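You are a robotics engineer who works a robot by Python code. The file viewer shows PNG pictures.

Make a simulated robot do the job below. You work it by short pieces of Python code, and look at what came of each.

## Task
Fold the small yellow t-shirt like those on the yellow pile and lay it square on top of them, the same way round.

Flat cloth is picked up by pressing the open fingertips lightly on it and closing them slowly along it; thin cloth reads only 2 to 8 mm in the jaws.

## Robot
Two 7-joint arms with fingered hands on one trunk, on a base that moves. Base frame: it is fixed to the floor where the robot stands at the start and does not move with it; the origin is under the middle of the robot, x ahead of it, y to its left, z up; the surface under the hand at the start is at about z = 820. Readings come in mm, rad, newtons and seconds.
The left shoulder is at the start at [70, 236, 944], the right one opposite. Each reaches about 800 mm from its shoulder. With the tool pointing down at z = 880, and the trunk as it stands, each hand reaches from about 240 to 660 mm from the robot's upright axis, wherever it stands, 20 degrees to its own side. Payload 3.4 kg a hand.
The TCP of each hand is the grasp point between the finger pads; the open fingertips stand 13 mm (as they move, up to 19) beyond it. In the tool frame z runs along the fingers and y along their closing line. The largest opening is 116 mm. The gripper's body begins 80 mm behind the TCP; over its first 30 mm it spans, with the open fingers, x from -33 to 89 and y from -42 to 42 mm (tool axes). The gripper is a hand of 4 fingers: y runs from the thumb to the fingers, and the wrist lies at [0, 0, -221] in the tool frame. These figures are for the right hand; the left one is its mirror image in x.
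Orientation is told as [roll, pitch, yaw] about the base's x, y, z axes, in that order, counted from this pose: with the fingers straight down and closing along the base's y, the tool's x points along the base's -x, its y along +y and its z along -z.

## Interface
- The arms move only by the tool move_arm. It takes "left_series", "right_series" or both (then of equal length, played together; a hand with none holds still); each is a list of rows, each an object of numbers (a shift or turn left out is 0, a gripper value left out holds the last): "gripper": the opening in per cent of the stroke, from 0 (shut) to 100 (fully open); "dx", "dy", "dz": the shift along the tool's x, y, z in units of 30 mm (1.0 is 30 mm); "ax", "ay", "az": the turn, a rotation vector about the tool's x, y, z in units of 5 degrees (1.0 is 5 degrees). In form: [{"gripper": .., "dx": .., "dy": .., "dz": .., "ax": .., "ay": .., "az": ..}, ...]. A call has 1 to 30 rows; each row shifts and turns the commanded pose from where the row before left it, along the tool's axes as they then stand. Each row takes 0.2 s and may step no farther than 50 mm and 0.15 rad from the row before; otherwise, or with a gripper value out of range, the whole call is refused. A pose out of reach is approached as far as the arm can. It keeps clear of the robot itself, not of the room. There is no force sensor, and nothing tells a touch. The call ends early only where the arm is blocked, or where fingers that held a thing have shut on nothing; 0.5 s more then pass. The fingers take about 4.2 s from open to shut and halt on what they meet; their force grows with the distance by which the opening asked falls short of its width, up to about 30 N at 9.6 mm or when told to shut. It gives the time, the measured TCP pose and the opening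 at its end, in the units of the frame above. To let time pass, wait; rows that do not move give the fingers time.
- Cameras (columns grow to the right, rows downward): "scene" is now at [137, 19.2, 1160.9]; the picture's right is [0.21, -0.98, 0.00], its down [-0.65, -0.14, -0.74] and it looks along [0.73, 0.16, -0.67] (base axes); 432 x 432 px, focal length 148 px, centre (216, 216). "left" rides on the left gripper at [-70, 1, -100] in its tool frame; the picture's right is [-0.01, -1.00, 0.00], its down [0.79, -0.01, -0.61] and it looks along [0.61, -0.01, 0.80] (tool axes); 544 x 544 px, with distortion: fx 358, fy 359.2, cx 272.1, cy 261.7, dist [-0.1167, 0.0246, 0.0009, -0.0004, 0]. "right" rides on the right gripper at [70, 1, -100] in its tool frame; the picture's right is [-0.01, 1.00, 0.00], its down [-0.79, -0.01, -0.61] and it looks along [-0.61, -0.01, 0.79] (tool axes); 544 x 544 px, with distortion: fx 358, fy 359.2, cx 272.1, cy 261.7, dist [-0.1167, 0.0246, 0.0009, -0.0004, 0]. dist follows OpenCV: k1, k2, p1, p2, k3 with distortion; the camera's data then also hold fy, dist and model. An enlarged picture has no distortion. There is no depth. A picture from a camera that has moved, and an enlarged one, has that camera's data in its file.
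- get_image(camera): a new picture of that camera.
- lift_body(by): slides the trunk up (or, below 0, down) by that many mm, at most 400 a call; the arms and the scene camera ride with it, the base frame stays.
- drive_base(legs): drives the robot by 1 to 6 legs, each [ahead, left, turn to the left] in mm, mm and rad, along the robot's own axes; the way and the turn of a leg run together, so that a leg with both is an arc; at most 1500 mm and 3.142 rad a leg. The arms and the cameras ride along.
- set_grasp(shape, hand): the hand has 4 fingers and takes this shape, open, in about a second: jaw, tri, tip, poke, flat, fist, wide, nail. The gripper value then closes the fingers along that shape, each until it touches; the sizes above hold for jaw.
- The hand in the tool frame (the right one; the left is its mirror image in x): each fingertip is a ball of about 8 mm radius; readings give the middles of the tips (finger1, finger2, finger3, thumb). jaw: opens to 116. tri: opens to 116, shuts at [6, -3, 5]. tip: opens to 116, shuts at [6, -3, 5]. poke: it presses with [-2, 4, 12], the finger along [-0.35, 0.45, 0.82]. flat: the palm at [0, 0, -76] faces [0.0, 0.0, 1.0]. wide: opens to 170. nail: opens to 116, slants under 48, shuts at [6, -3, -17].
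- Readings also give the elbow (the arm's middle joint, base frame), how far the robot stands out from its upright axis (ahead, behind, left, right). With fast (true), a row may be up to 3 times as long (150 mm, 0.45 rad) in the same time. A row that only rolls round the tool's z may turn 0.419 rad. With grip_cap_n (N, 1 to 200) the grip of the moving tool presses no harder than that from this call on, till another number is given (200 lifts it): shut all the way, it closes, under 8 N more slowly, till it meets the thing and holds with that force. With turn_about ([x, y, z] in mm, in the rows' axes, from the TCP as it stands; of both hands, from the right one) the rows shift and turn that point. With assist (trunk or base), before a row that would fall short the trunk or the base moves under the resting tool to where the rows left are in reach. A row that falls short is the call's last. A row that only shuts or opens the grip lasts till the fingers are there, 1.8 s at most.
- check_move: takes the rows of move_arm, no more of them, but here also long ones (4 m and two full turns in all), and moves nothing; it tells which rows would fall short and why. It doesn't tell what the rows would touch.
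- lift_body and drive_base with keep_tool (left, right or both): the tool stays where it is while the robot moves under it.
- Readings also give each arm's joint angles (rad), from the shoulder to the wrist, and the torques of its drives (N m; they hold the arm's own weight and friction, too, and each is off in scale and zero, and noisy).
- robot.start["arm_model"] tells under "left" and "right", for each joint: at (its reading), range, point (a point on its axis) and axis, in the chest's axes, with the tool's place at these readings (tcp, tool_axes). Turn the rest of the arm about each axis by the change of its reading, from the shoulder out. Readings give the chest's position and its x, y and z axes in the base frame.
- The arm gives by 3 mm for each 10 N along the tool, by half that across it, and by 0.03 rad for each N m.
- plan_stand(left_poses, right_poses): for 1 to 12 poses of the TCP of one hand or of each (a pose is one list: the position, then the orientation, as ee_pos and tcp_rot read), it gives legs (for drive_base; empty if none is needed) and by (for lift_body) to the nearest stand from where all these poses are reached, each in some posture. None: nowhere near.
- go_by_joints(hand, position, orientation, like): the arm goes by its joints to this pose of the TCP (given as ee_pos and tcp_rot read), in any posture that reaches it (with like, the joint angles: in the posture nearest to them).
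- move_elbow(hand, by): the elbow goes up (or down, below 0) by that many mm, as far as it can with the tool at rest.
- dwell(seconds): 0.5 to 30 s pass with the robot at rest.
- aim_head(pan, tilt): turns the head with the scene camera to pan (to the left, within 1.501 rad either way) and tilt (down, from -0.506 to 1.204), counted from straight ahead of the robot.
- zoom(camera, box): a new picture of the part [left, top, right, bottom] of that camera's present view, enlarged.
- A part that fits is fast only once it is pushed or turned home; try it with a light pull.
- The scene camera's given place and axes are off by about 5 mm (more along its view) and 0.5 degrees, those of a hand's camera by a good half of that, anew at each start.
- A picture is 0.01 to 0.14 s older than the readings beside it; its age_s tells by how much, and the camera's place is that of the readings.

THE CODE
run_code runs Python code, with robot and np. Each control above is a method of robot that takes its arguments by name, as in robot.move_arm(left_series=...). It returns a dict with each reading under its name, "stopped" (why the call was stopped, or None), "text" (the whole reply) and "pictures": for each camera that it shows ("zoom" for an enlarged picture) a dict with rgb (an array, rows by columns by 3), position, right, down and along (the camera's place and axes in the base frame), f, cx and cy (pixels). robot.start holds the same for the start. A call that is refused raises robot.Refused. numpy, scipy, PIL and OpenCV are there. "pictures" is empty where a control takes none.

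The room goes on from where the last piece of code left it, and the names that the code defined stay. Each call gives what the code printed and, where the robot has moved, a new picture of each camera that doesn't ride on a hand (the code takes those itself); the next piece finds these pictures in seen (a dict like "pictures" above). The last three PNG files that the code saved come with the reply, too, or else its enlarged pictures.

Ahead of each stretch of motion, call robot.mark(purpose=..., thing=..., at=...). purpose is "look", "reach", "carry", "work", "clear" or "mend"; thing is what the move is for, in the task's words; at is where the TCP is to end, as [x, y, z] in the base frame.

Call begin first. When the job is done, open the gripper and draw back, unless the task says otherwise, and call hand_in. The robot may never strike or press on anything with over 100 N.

Request:
begin()

```text
The code runs in /workdir/runs/start0.
clock: 0.0
left_ee_pos: [348.0, 220.1, 1054.8]
left_tcp_rot: [0.0, 0.002, 0.002]
left_finger_gap: 115.8
left_shape: jaw
left_fingertips: [[-18.8, 65.2, 4.2], [19.3, 66.6, 4.5], [19.1, -66.3, 5.0], [-19.5, -65.8, 4.8]]
left_joint angles: [2.848, 0.768, -2.096, 1.66, -0.679, 1.946, -0.747]
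left_joint torques: [6.62, -3.58, 3.37, -2.94, -0.03, -0.08, 0.04]
left_elbow: [146.0, 408.0, 1145.0]
right_ee_pos: [472.1, -117.0, 1087.9]
right_tcp_rot: [0.0, 0.002, 0.0]
right_finger_gap: 115.8
right_shape: jaw
right_fingertips: [[19.0, 65.5, 5.0], [-18.7, 65.5, 5.0], [-18.5, -66.3, 5.7], [19.4, -65.5, 4.9]]
right_joint angles: [2.532, 0.14, -2.124, 0.792, -0.649, 2.009, 2.157]
right_joint torques: [17.36, 0.48, 1.17, -3.22, 0.09, 0.15, 0.09]
right_elbow: [239.0, -250.0, 1161.0]
trunk travel left (down, up): [-451.0, 489.0]
robot x, y, heading: [-7.1, 1.4, -0.0]
stands out: [520.0, 260.0, 480.0, 330.0]
chest position: [2.1, 0.6, 944.3]
chest axes: [[1.0, 0.0, -0.0023], [0.0, 1.0, -0.0006], [0.0023, 0.0006, 1.0]]
head pan, tilt: [0.215, 0.728]
at 0 s; pictures: scene
```

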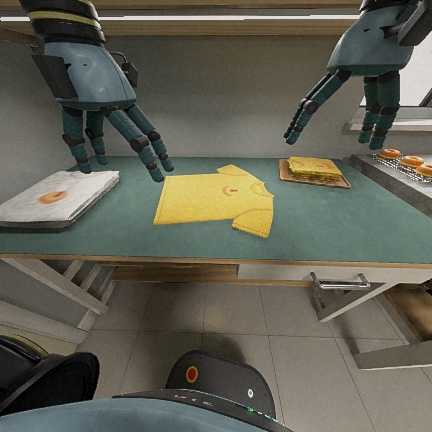

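```python
from PIL import Image
import json
print(robot.start.keys())
s=robot.start['pictures']['scene']
print({k:v for k,v in s.items() if k!='rgb'})
z1=robot.zoom(camera='scene',box=[140,140,290,260])
z2=robot.zoom(camera='scene',box=[270,130,360,210])
for n,z in (('z1',z1),('z2',z2)):
    p=z['pictures']['zoom']; print({k:v for k,v in p.items() if k!='rgb'}, p['rgb'].shape)
    Image.fromarray(p['rgb']).save(n+'.png')
```

```text
dict_keys(['stopped', 'text', 'clock', 'left_ee_pos', 'left_tcp_rot', 'left_finger_gap', 'left_shape', 'left_fingertips', 'left_joint angles', 'left_joint torques', 'left_elbow', 'right_ee_pos', 'right_tcp_rot', 'right_finger_gap', 'right_shape', 'right_fingertips', 'right_joint angles', 'right_joint torques', 'right_elbow', 'trunk travel left (down, up)', 'robot x, y, heading', 'stands out', 'chest position', 'chest axes', 'head pan, tilt', 'pictures', 'arm_model'])
{'position': array([ 137. ,   19.2, 1160.9]), 'right': array([ 2.138e-01, -9.769e-01,  1.000e-04]), 'down': array([-0.6522, -0.1428, -0.7445]), 'along': array([ 0.7273,  0.1591, -0.6676]), 'f': 148.2, 'cx': 216.0, 'cy': 216.0, 'age_s': 0.091}
{'position': array([ 137. ,   19.2, 1160.9]), 'right': array([ 2.138e-01, -9.769e-01,  1.000e-04]), 'down': array([-0.6522, -0.1428, -0.7445]), 'along': array([ 0.7273,  0.1591, -0.6676]), 'f': 426.9, 'cx': 218.9, 'cy': 262.1, 'age_s': 0.091} (432, 432, 3)
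{'position': array([ 137. ,   19.2, 1160.9]), 'right': array([ 2.138e-01, -9.769e-01,  1.000e-04]), 'down': array([-0.6522, -0.1428, -0.7445]), 'along': array([ 0.7273,  0.1591, -0.6676]), 'f': 711.5, 'cx': -259.2, 'cy': 436.8, 'age_s': 0.091} (432, 432, 3)
at 0 s; pictures: z1.png, z2.png
```

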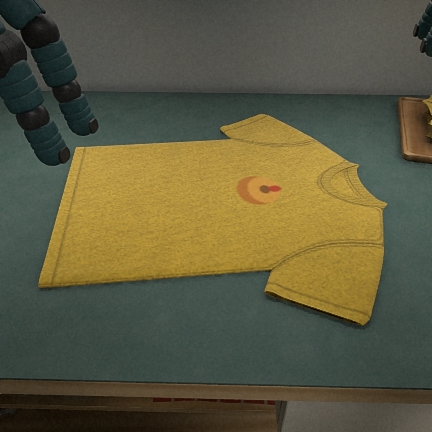

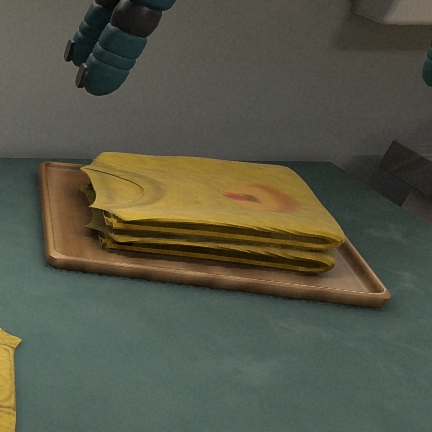

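```python
pics={}
for c in ('left','right'):
    r=robot.get_image(camera=c); p=r['pictures'][c]; pics[c]=p
    print({k:v for k,v in p.items() if k!='rgb'}, p['rgb'].shape)
    Image.fromarray(p['rgb']).save(c+'.png')
z3=robot.zoom(camera='scene',box=[0,140,130,270])
Image.fromarray(z3['pictures']['zoom']['rgb']).save('z3.png')
```

```text
{'position': array([ 417.4,  221.4, 1154.3]), 'right': array([ 1.050e-02, -9.999e-01,  2.000e-04]), 'down': array([-0.7939, -0.0082,  0.608 ]), 'along': array([-0.6079, -0.0065, -0.794 ]), 'f': 358.0, 'cx': 272.1, 'cy': 261.7, 'fy': 359.2, 'dist': array([-0.1167,  0.0246,  0.0009, -0.0004,  0.    ]), 'model': 'radial', 'age_s': 0.101} (544, 544, 3)
{'position': array([ 402. , -117.2, 1189.5]), 'right': array([ 0.0085,  1.    , -0.001 ]), 'down': array([ 0.7955, -0.0062,  0.6059]), 'along': array([ 0.6059, -0.006 , -0.7955]), 'f': 358.0, 'cx': 272.1, 'cy': 261.7, 'fy': 359.2, 'dist': array([-0.1167,  0.0246,  0.0009, -0.0004,  0.    ]), 'model': 'radial', 'age_s': 0.105} (544, 544, 3)
at 0 s; pictures: left.png, right.png, z3.png
```

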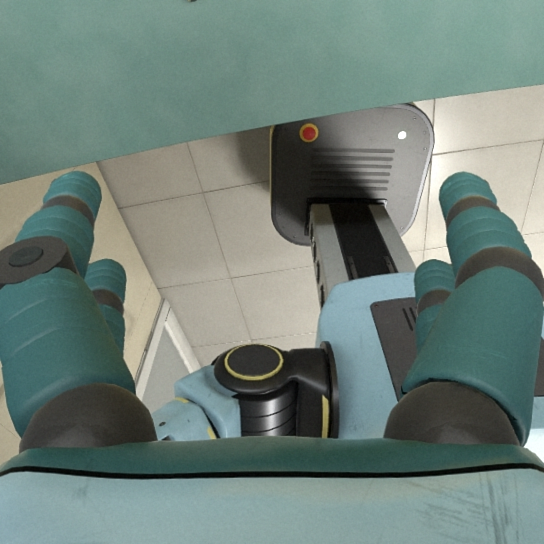

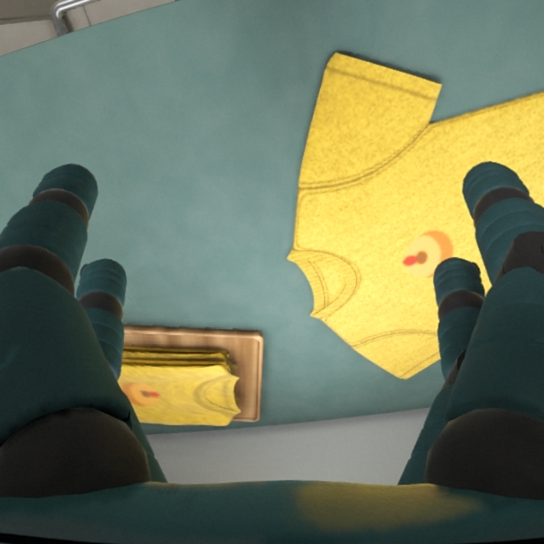

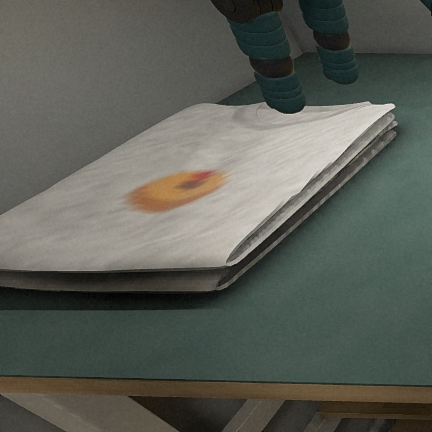

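```python
def Z(cam,box,name,up=2):
    p=robot.zoom(camera=cam,box=box)['pictures']['zoom']
    im=Image.fromarray(p['rgb'])
    if up>1: im=im.resize((im.width*up,im.height*up),Image.LANCZOS)
    im.save(name+'.png'); return p
zr=Z('right',[110,300,280,470],'zr')
zs=Z('scene',[278,135,350,207],'zs')
zs2=Z('scene',[282,150,318,186],'zs2')
for p in (zr,zs,zs2): print({k:v for k,v in p.items() if k!='rgb'}, p['rgb'].shape)
```

```text
{'position': array([ 402. , -117.2, 1189.5]), 'right': array([ 0.0085,  1.    , -0.001 ]), 'down': array([ 0.7955, -0.0062,  0.6059]), 'along': array([ 0.6059, -0.006 , -0.7955]), 'f': 1066.6, 'cx': 516.6, 'cy': -114.0, 'age_s': 0.105} (544, 544, 3)
{'position': array([ 137. ,   19.2, 1160.9]), 'right': array([ 2.138e-01, -9.769e-01,  1.000e-04]), 'down': array([-0.6522, -0.1428, -0.7445]), 'along': array([ 0.7273,  0.1591, -0.6676]), 'f': 889.3, 'cx': -372.0, 'cy': 486.0, 'age_s': 0.091} (432, 432, 3)
{'position': array([ 137. ,   19.2, 1160.9]), 'right': array([ 2.138e-01, -9.769e-01,  1.000e-04]), 'down': array([-0.6522, -0.1428, -0.7445]), 'along': array([ 0.7273,  0.1591, -0.6676]), 'f': 1778.7, 'cx': -792.0, 'cy': 792.0, 'age_s': 0.091} (432, 432, 3)
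at 0 s; pictures: zr.png, zs.png, zs2.png
```

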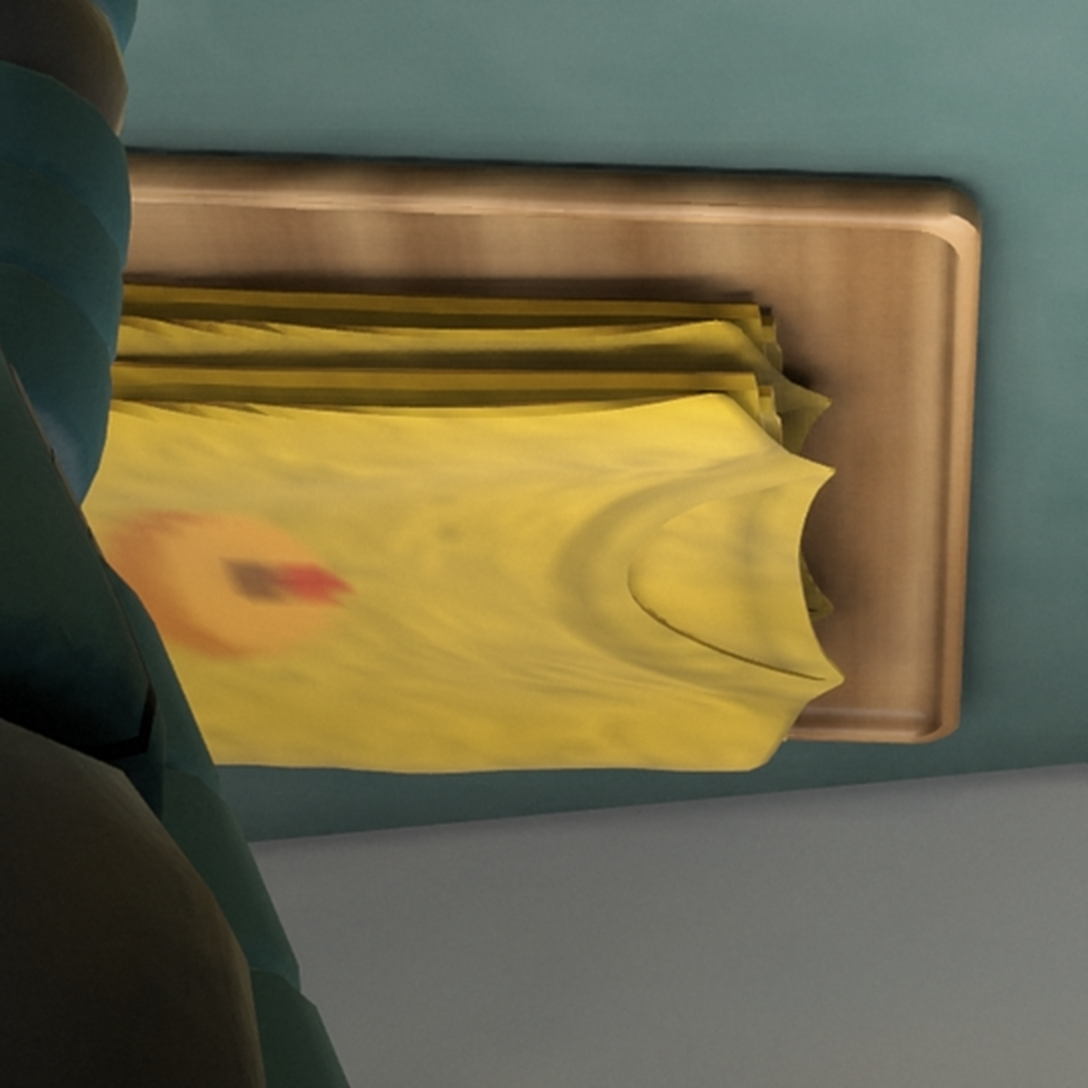

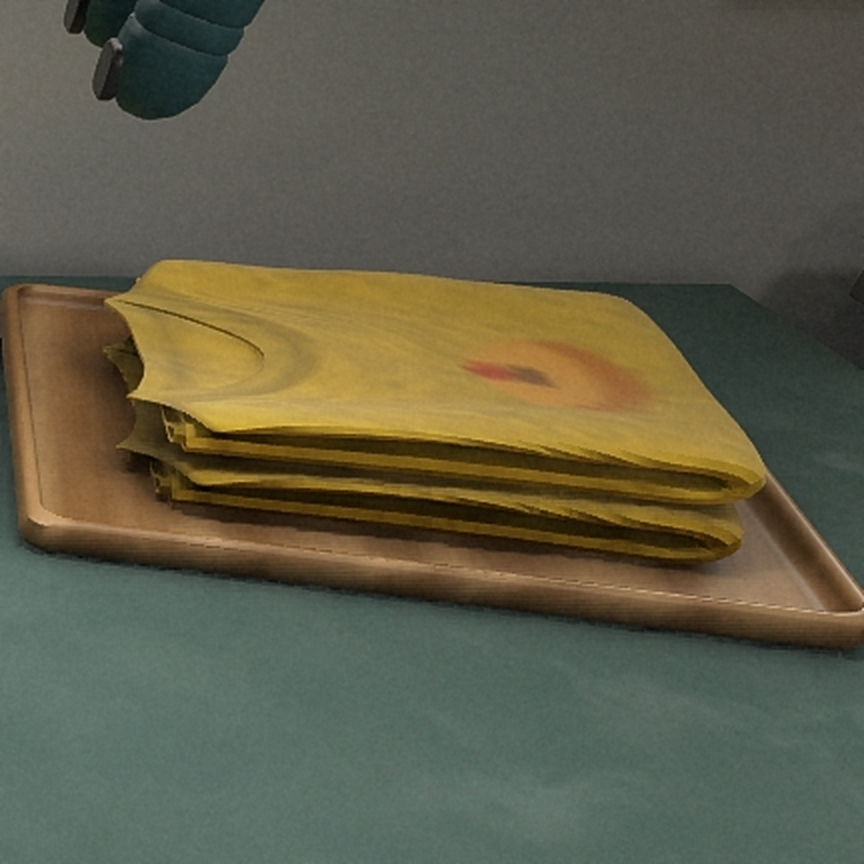

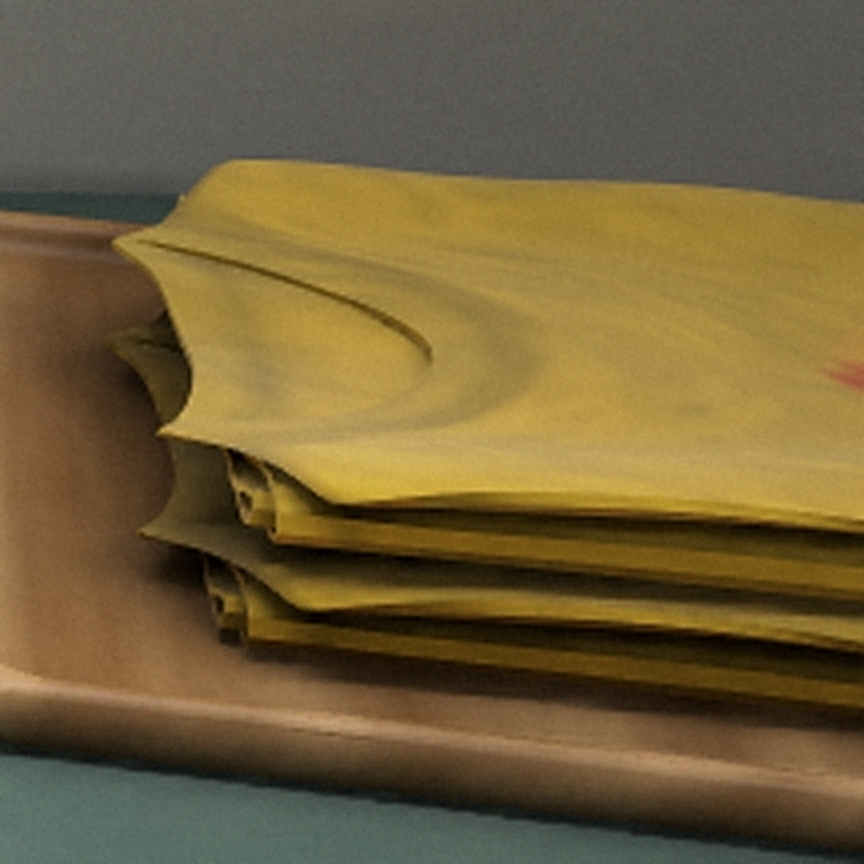

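```python
import cv2
def proj(p,P):
    P=np.asarray(P,float); d=P-np.asarray(p['position'])
    x=d@np.asarray(p['right']); y=d@np.asarray(p['down']); z=d@np.asarray(p['along'])
    x=x/z; y=y/z
    if 'dist' in p and p['dist'] is not None:
        k1,k2,p1,p2,k3=p['dist']; r2=x*x+y*y
        f=1+k1*r2+k2*r2**2+k3*r2**3
        x,y=x*f+2*p1*x*y+p2*(r2+2*x*x), y*f+p1*(r2+2*y*y)+2*p2*x*y
    u=p['f']*x+p['cx']; v=p.get('fy',p['f'])*y+p['cy']
    u=np.where(z>0,u,-1e4)
    return np.stack([u,v],-1)
def ray(p,u,v):
    x=(u-p['cx'])/p['f']; y=(v-p['cy'])/p.get('fy',p['f'])
    if 'dist' in p and p['dist'] is not None:
        x,y=cv2.undistortPoints(np.array([[[x,y]]],float),np.eye(3),np.asarray(p['dist'],float))[0,0]
    d=x*np.asarray(p['right'])+y*np.asarray(p['down'])+np.asarray(p['along'])
    return d/np.linalg.norm(d)
def onz(p,u,v,z):
    d=ray(p,u,v); o=np.asarray(p['position']); return o+d*(z-o[2])/d[2]
def tri(*obs):
    A=np.zeros((3,3)); b=np.zeros(3)
    for p,u,v in obs:
        d=ray(p,u,v); M=np.eye(3)-np.outer(d,d); A+=M; b+=M@np.asarray(p['position'])
    X=np.linalg.solve(A,b)
    return X,[round(float(np.linalg.norm(np.cross(X-p['position'],ray(p,u,v)))),1) for p,u,v in obs]
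def ortho(p,z,x0,x1,y0,y1,s=2.0,name=None,grid=50,pts=None):
    # up = +x, left = +y
    H=int((x1-x0)*s); W=int((y1-y0)*s)
    X=x1-(np.arange(H)+.5)/s; Y=y1-(np.arange(W)+.5)/s
    P=np.stack([np.repeat(X[:,None],W,1),np.repeat(Y[None],H,0),np.full((H,W),z)],-1)
    uv=proj(p,P).astype(np.float32)-0.5
    im=cv2.remap(np.ascontiguousarray(p['rgb']),uv[...,0],uv[...,1],cv2.INTER_CUBIC)
    raw=im.copy()
    if grid:
        ov=im.copy()
        for gx in range(int(np.ceil(x0/grid))*grid,int(x1)+1,grid):
            r=int((x1-gx)*s); cv2.line(ov,(0,r),(W,r),(255,255,255),1); cv2.putText(im,str(gx),(2,r-2),0,0.45,(255,255,255),1); cv2.putText(ov,str(gx),(2,r-2),0,0.45,(255,255,255),1)
        for gy in range(int(np.ceil(y0/grid))*grid,int(y1)+1,grid):
            c=int((y1-gy)*s); cv2.line(ov,(c,0),(c,H),(255,255,255),1); cv2.putText(im,str(gy),(c+2,12),0,0.45,(255,255,255),1); cv2.putText(ov,str(gy),(c+2,12),0,0.45,(255,255,255),1)
        im=cv2.addWeighted(ov,0.35,im,0.65,0)
    if pts is not None:
        for q in pts: cv2.circle(im,(int((y1-q[1])*s),int((x1-q[0])*s)),4,(255,0,0),-1)
    if name: Image.fromarray(im).save(name+'.png')
    return raw
S1=z1['pictures']['zoom']; R0=pics['right']; S0=s
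ortho(S1,823,330,750,-130,330,2.2,'o1')
ortho(R0,823,330,800,-420,250,1.6,'o2')
ortho(S0,820,200,900,-600,750,0.8,'o3',grid=100);
```

```text
at 0 s; pictures: o1.png, o2.png, o3.png
```

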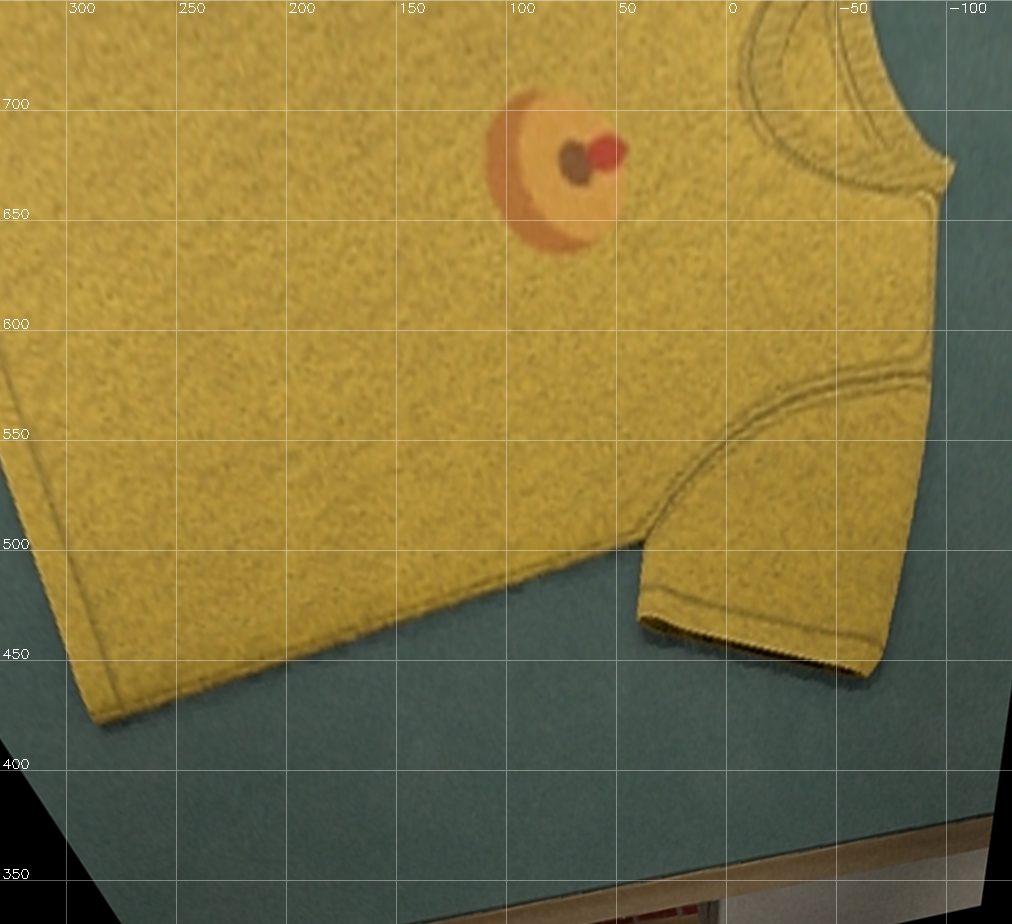

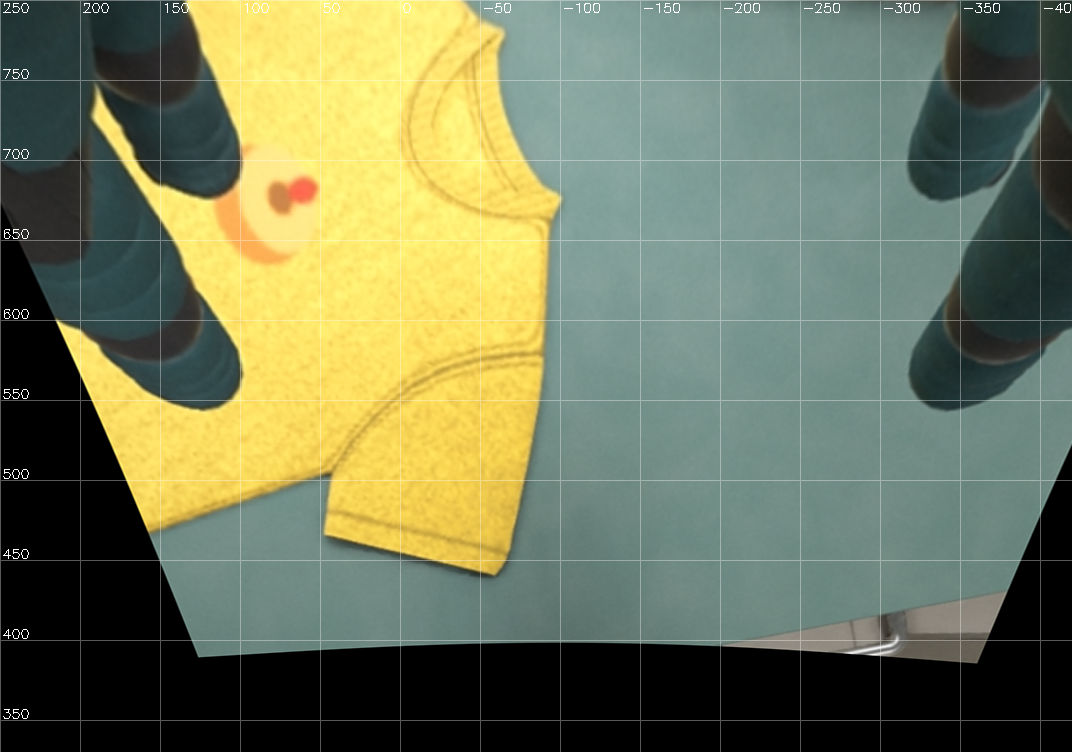

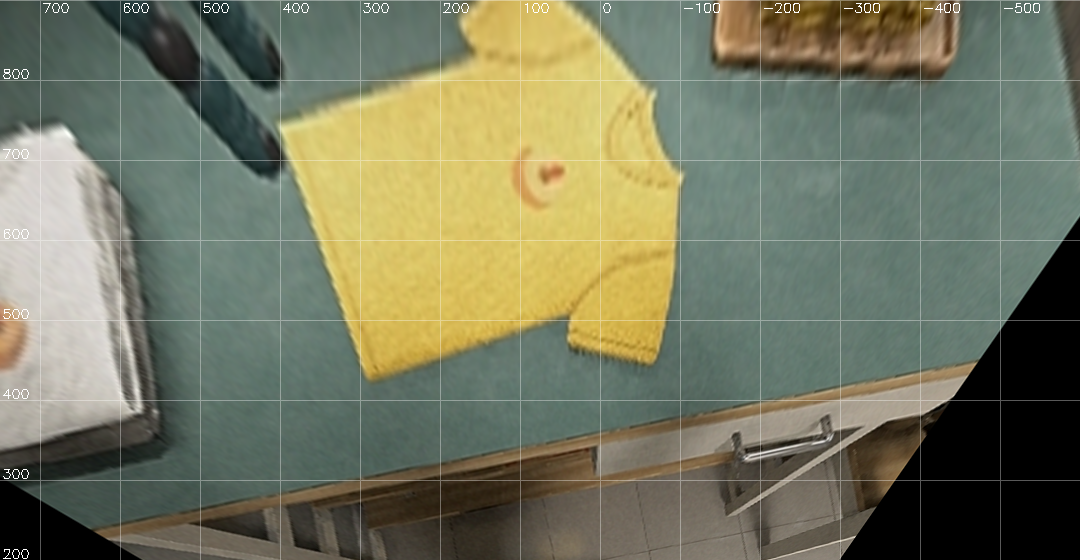

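```python
ortho(S1,823,400,1000,-150,450,1.7,'o1')
ortho(S0,820,200,1250,-750,950,0.65,'o3',grid=100)
# pile features (zoom pictures were shown at 2x)
def T(a,b): 
    X,e=tri((zr,a[0]/2,a[1]/2),(zs,b[0]/2,b[1]/2)); return X.round(0),e
print('near collar tip',T((834,470),(130,397)))
print('far collar tip',T((843,680),(105,299)))
print('near shoulder',T((722,394),(218,431)))
print('neck bottom',T((629,580),(264,355)))
print('cherry tip',T((352,587),(463,367)))
print('lower near collar',T((831,403),(117,446)))
print('tray near-left', T((975,215),(28,522)))
print('tray far-left', T((950,730),(10,290)))
print('far shoulder',T((760,768),(160,262)))
print('shirt near collar tip', tri((S1,387,205),(R0,287,258)))
print('shirt far collar tip', tri((S1,358,164),(R0,310,316)))
print('shirt armpit', tri((S1,272,269),(R0,430,123)))
ortho(zs,870,780,1120,-480,-110,2.5,'o2');
```

```text
near collar tip (array([ 881., -175.,  858.]), [1.9, 1.9])
far collar tip (array([ 980., -178.,  859.]), [1.2, 1.2])
near shoulder (array([ 841., -200.,  863.]), [1.7, 1.7])
neck bottom (array([ 927., -233.,  861.]), [1.3, 1.3])
cherry tip (array([ 929., -309.,  862.]), [1.3, 1.3])
lower near collar (array([ 883., -177.,  836.]), [1.5, 1.5])
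tray near-left (array([ 811., -136.,  834.]), [1.0, 1.0])
tray far-left (array([1052., -151.,  835.]), [1.8, 1.8])
far shoulder (array([1022., -206.,  863.]), [1.7, 1.7])
shirt near collar tip (array([ 674.60800306, -102.50498827,  822.30280697]), [1.9, 1.9])
shirt far collar tip (array([778.76343304, -66.08909156, 824.68935225]), [0.5, 0.5])
shirt armpit (array([500.69468976,  38.25334936, 830.22883429]), [2.3, 2.3])
at 0 s; pictures: o1.png, o3.png, o2.png
```

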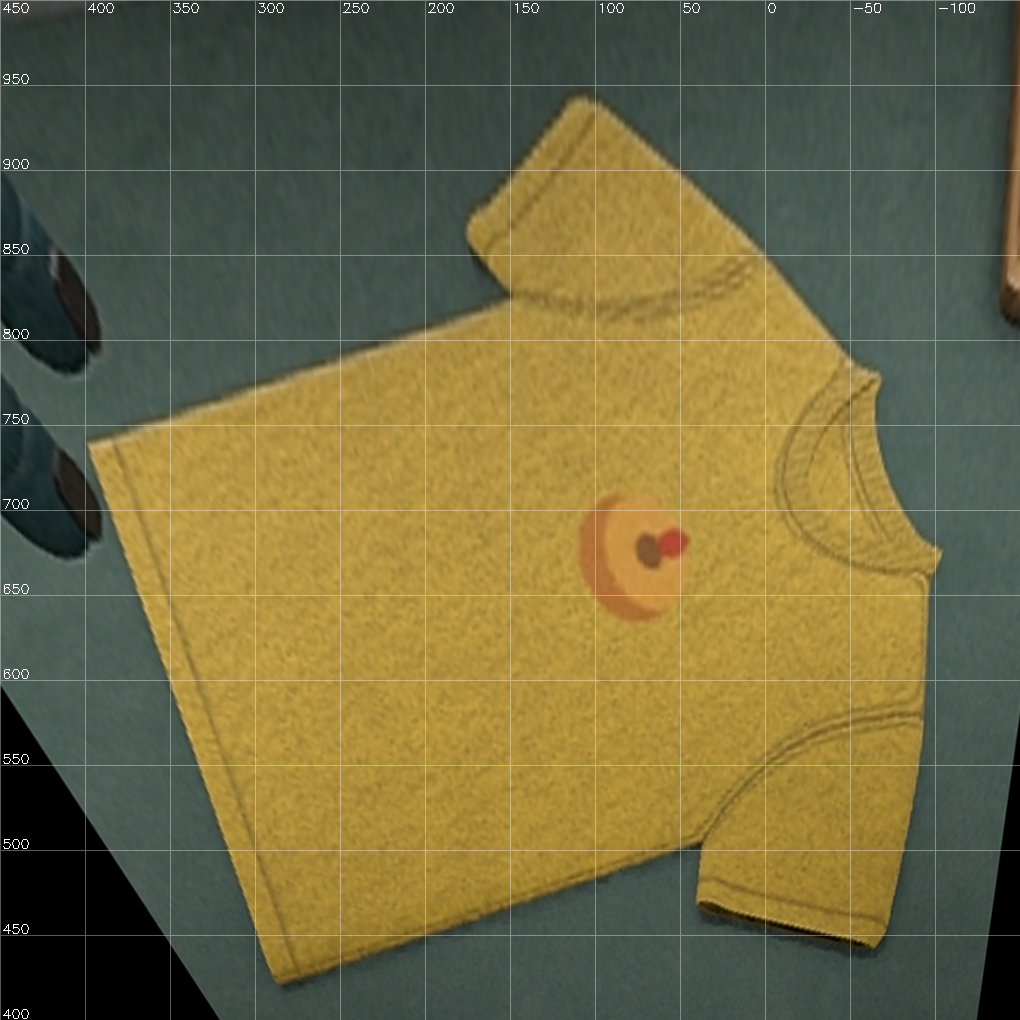

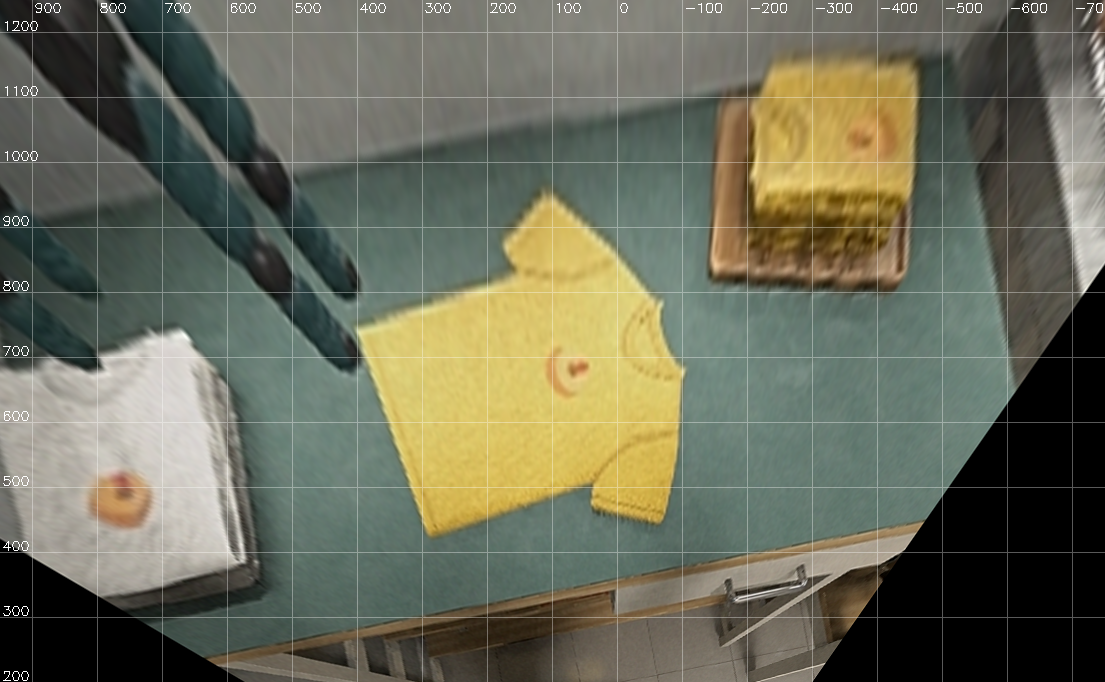

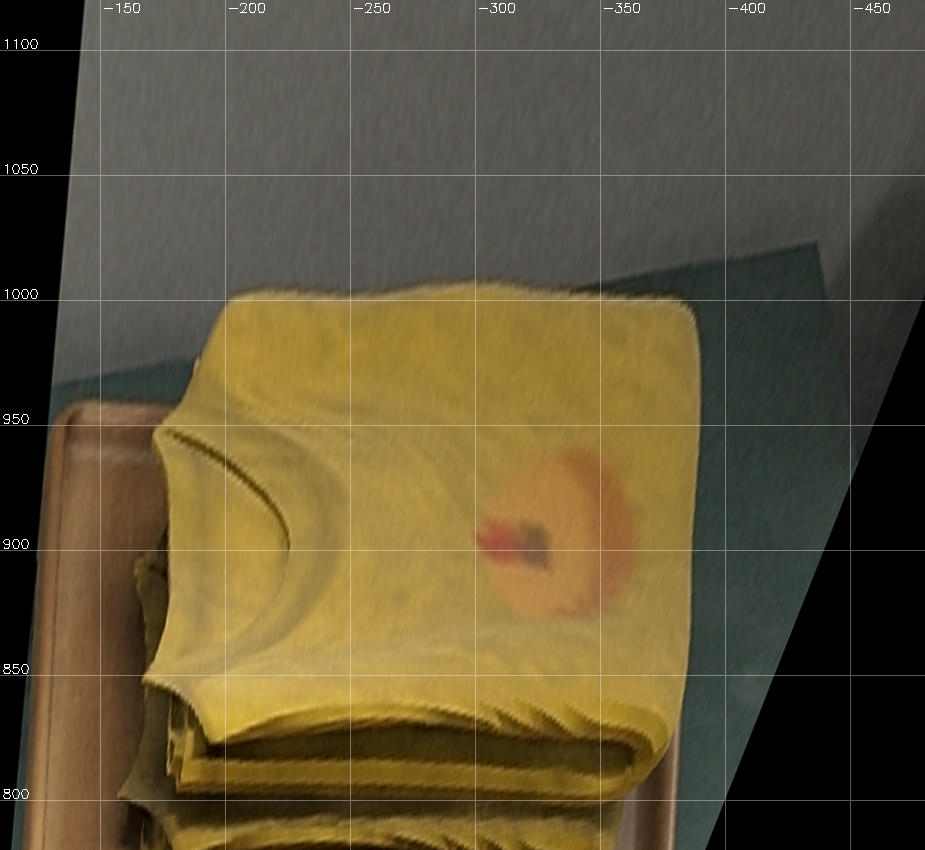

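```python
a=Z('right',[275,235,375,335],'a')
b=Z('scene',[226,205,276,245],'b')
c=Z('scene',[148,195,184,231],'c')
print(json.dumps(robot.start['arm_model'],default=lambda o:np.asarray(o).tolist()))
```

```text
{"left": {"at": [2.84785, 0.76707, -2.09614, 1.65981, -0.67928, 1.94622, -0.74683], "range": [[-1.15192, 2.96706], [-0.40143, 2.56563], [-2.56563, 2.56563], [0.03491, 2.51327], [-2.86234, 2.86234], [-2.00713, 2.00713], [-3.00197, 3.00197]], "point": [[67.9, 168.6, 0.3], [67.9, 235.5, 0.4], [84.8, 292.4, 57.0], [143.2, 407.3, 201.4], [212.1, 359.3, 257.9], [342.5, 218.5, 333.8], [342.7, 218.5, 278.8]], "axis": [[0.0, -1.0, -0.0006], [-0.9578, -0.0002, 0.2874], [-0.2069, -0.6936, -0.69], [0.7286, 0.3614, -0.5818], [-0.6319, 0.6823, -0.3675], [0.7329, 0.6804, 0.0031], [-0.003, -0.0014, 1.0]], "slides": [false, false, false, false, false, false, false], "tcp": [343.2, 218.8, 112.4], "tool_axes": [[-1.0, -0.0015, -0.003], [-0.0015, 1.0, 0.0013], [0.003, 0.0014, -1.0]]}, "right": {"at": [2.5323, 0.14032, -2.12407, 0.79273, -0.64979, 2.00922, 2.15775], "range": [[-1.15192, 2.96706], [-0.40143, 2.56563], [-2.56563, 2.56563], [0.03491, 2.51327], [-2.86234, 2.86234], [-2.00713, 2.00713], [-3.00197, 3.00197]], "point": [[67.9, -169.8, 0.1], [67.9, -236.7, 0.1], [114.2, -248.2, 66.8], [236.7, -250.9, 216.7], [311.2, -222.1, 278.9], [466.4, -118.5, 367.1], [466.6, -118.5, 312.1]], "axis": [[0.0, -1.0, -0.0006], [0.8213, 0.0004, -0.5704], [0.5648, -0.1404, 0.8132], [-0.6569, 0.5199, 0.5461], [0.7522, 0.5016, 0.4273], [-0.5543, 0.8323, -0.0012], [0.0033, 0.0008, -1.0]], "slides": [false, false, false, false, false, false, false], "tcp": [467.2, -118.4, 145.7], "tool_axes": [[-1.0, -0.0005, -0.0033], [-0.0005, 1.0, 0.0008], [0.0033, 0.0008, -1.0]]}}
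at 0 s; pictures: a.png, b.png, c.png
```

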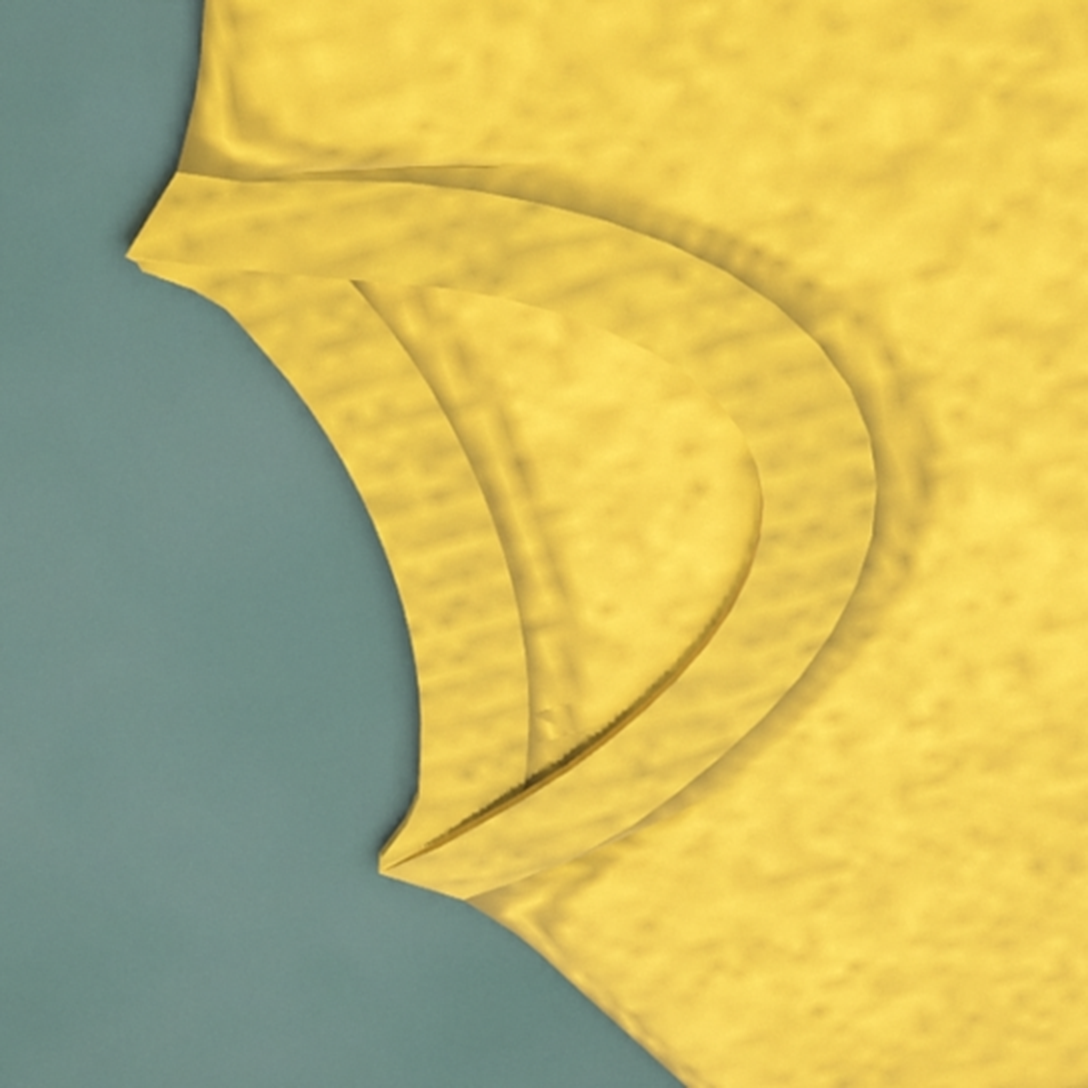

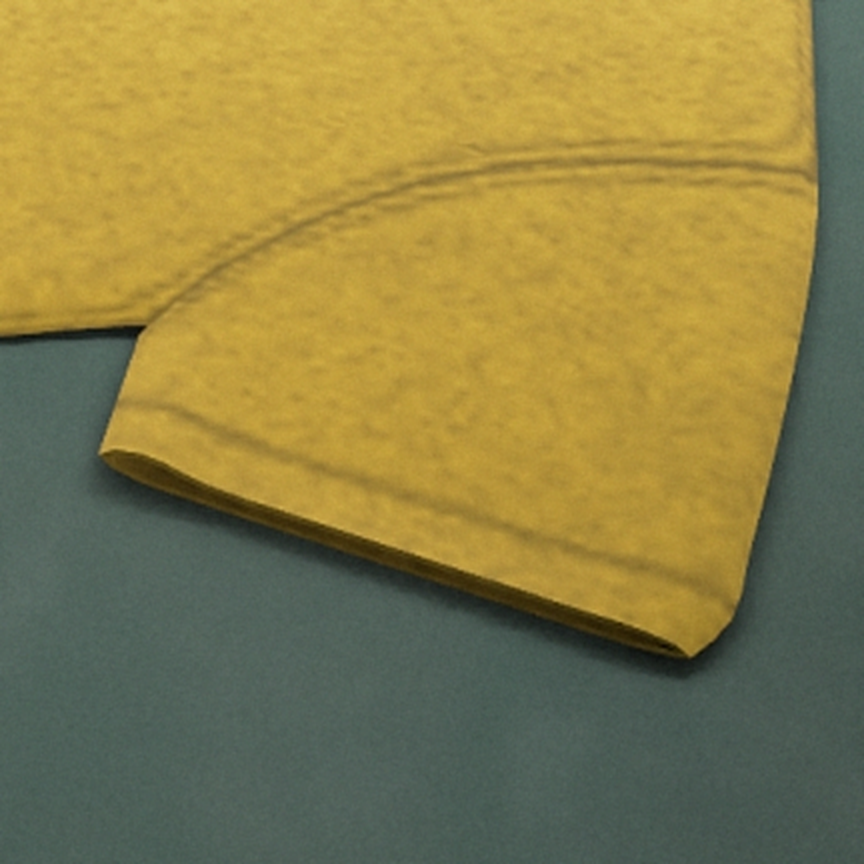

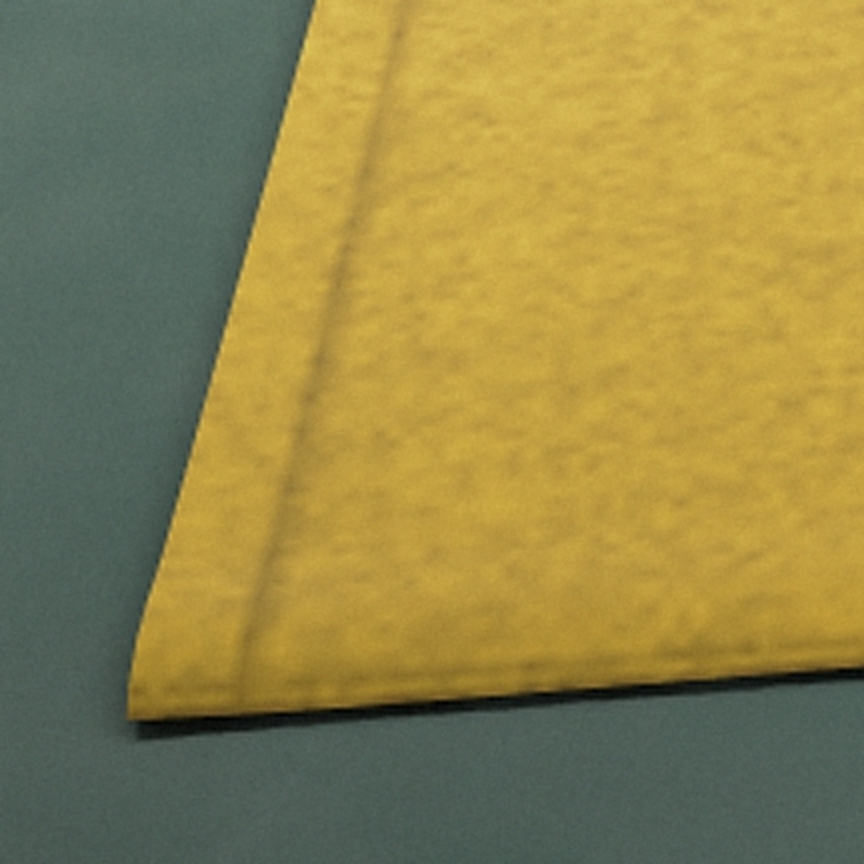

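```python
a=Z('scene',[100,0,340,240],'a')
b=Z('scene',[90,200,432,432],'b')
L0=pics['left']
for uv in ((410,103),(272,128),(432,130),(345,203),(275,235),(385,203),(310,203)):
    print(uv,[onz(L0,*uv,z).round(0) for z in (100,200,300)])
for uv in ((200,351),(165,385),(272,390),(245,365)):
    print('scene',uv,[onz(S0,*uv,z).round(0) for z in (100,200,300)])
for uv in ((0,184),(200,139),(410,103),(543,85)): print('edge',onz(L0,*uv,820).round(0))
for uv in ((0,57),(180,0)): print('edgeR',onz(R0,*uv,820).round(0))
for uv in ((160,433),(300,420),(428,407)): print('wall',onz(R0,*uv,820).round(0))
for uv in ((200,388),(350,405),(100,405)): print('chest',ray(S0,*uv).round(3))
```

```text
(410, 103) [array([ 184., -176.,  100.]), array([ 206., -138.,  200.]), array([ 229., -100.,  300.])]
(272, 128) [array([101., 218., 100.]), array([131., 218., 200.]), array([161., 219., 300.])]
(432, 130) [array([ 110., -260.,  100.]), array([ 139., -214.,  200.]), array([ 168., -169.,  300.])]
(345, 203) [array([-142.,  -27.,  100.]), array([-89.,  -3., 200.]), array([-36.,  20., 300.])]
(275, 235) [array([-272.,  204.,  100.]), array([-207.,  205.,  200.]), array([-141.,  207.,  300.])]
(385, 203) [array([-139., -162.,  100.]), array([ -87., -126.,  200.]), array([-34., -89., 300.])]
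(310, 203) [array([-145.,   90.,  100.]), array([-91., 102., 200.]), array([-38., 115., 300.])]
scene (200, 351) [array([224., 125., 100.]), array([216., 115., 200.]), array([207., 105., 300.])]
scene (165, 385) [array([ 74., 252., 100.]), array([ 80., 230., 200.]), array([ 86., 208., 300.])]
scene (272, 390) [array([ 166., -241.,  100.]), array([ 163., -216.,  200.]), array([ 161., -192.,  300.])]
scene (245, 365) [array([ 222., -112.,  100.]), array([ 214., -100.,  200.]), array([206., -88., 300.])]
edge [263. 512. 820.]
edge [307. 288. 820.]
edge [343.  95. 820.]
edge [368. -27. 820.]
edgeR [ 432. -382.  820.]
edgeR [ 396. -198.  820.]
wall [1145. -366.  820.]
wall [1085.  -67.  820.]
wall [1048.  187.  820.]
chest [-0.034  0.064 -0.997]
chest [ 0.048 -0.488 -0.871]
chest [-0.151  0.412 -0.899]
at 0 s; pictures: a.png, b.png
```

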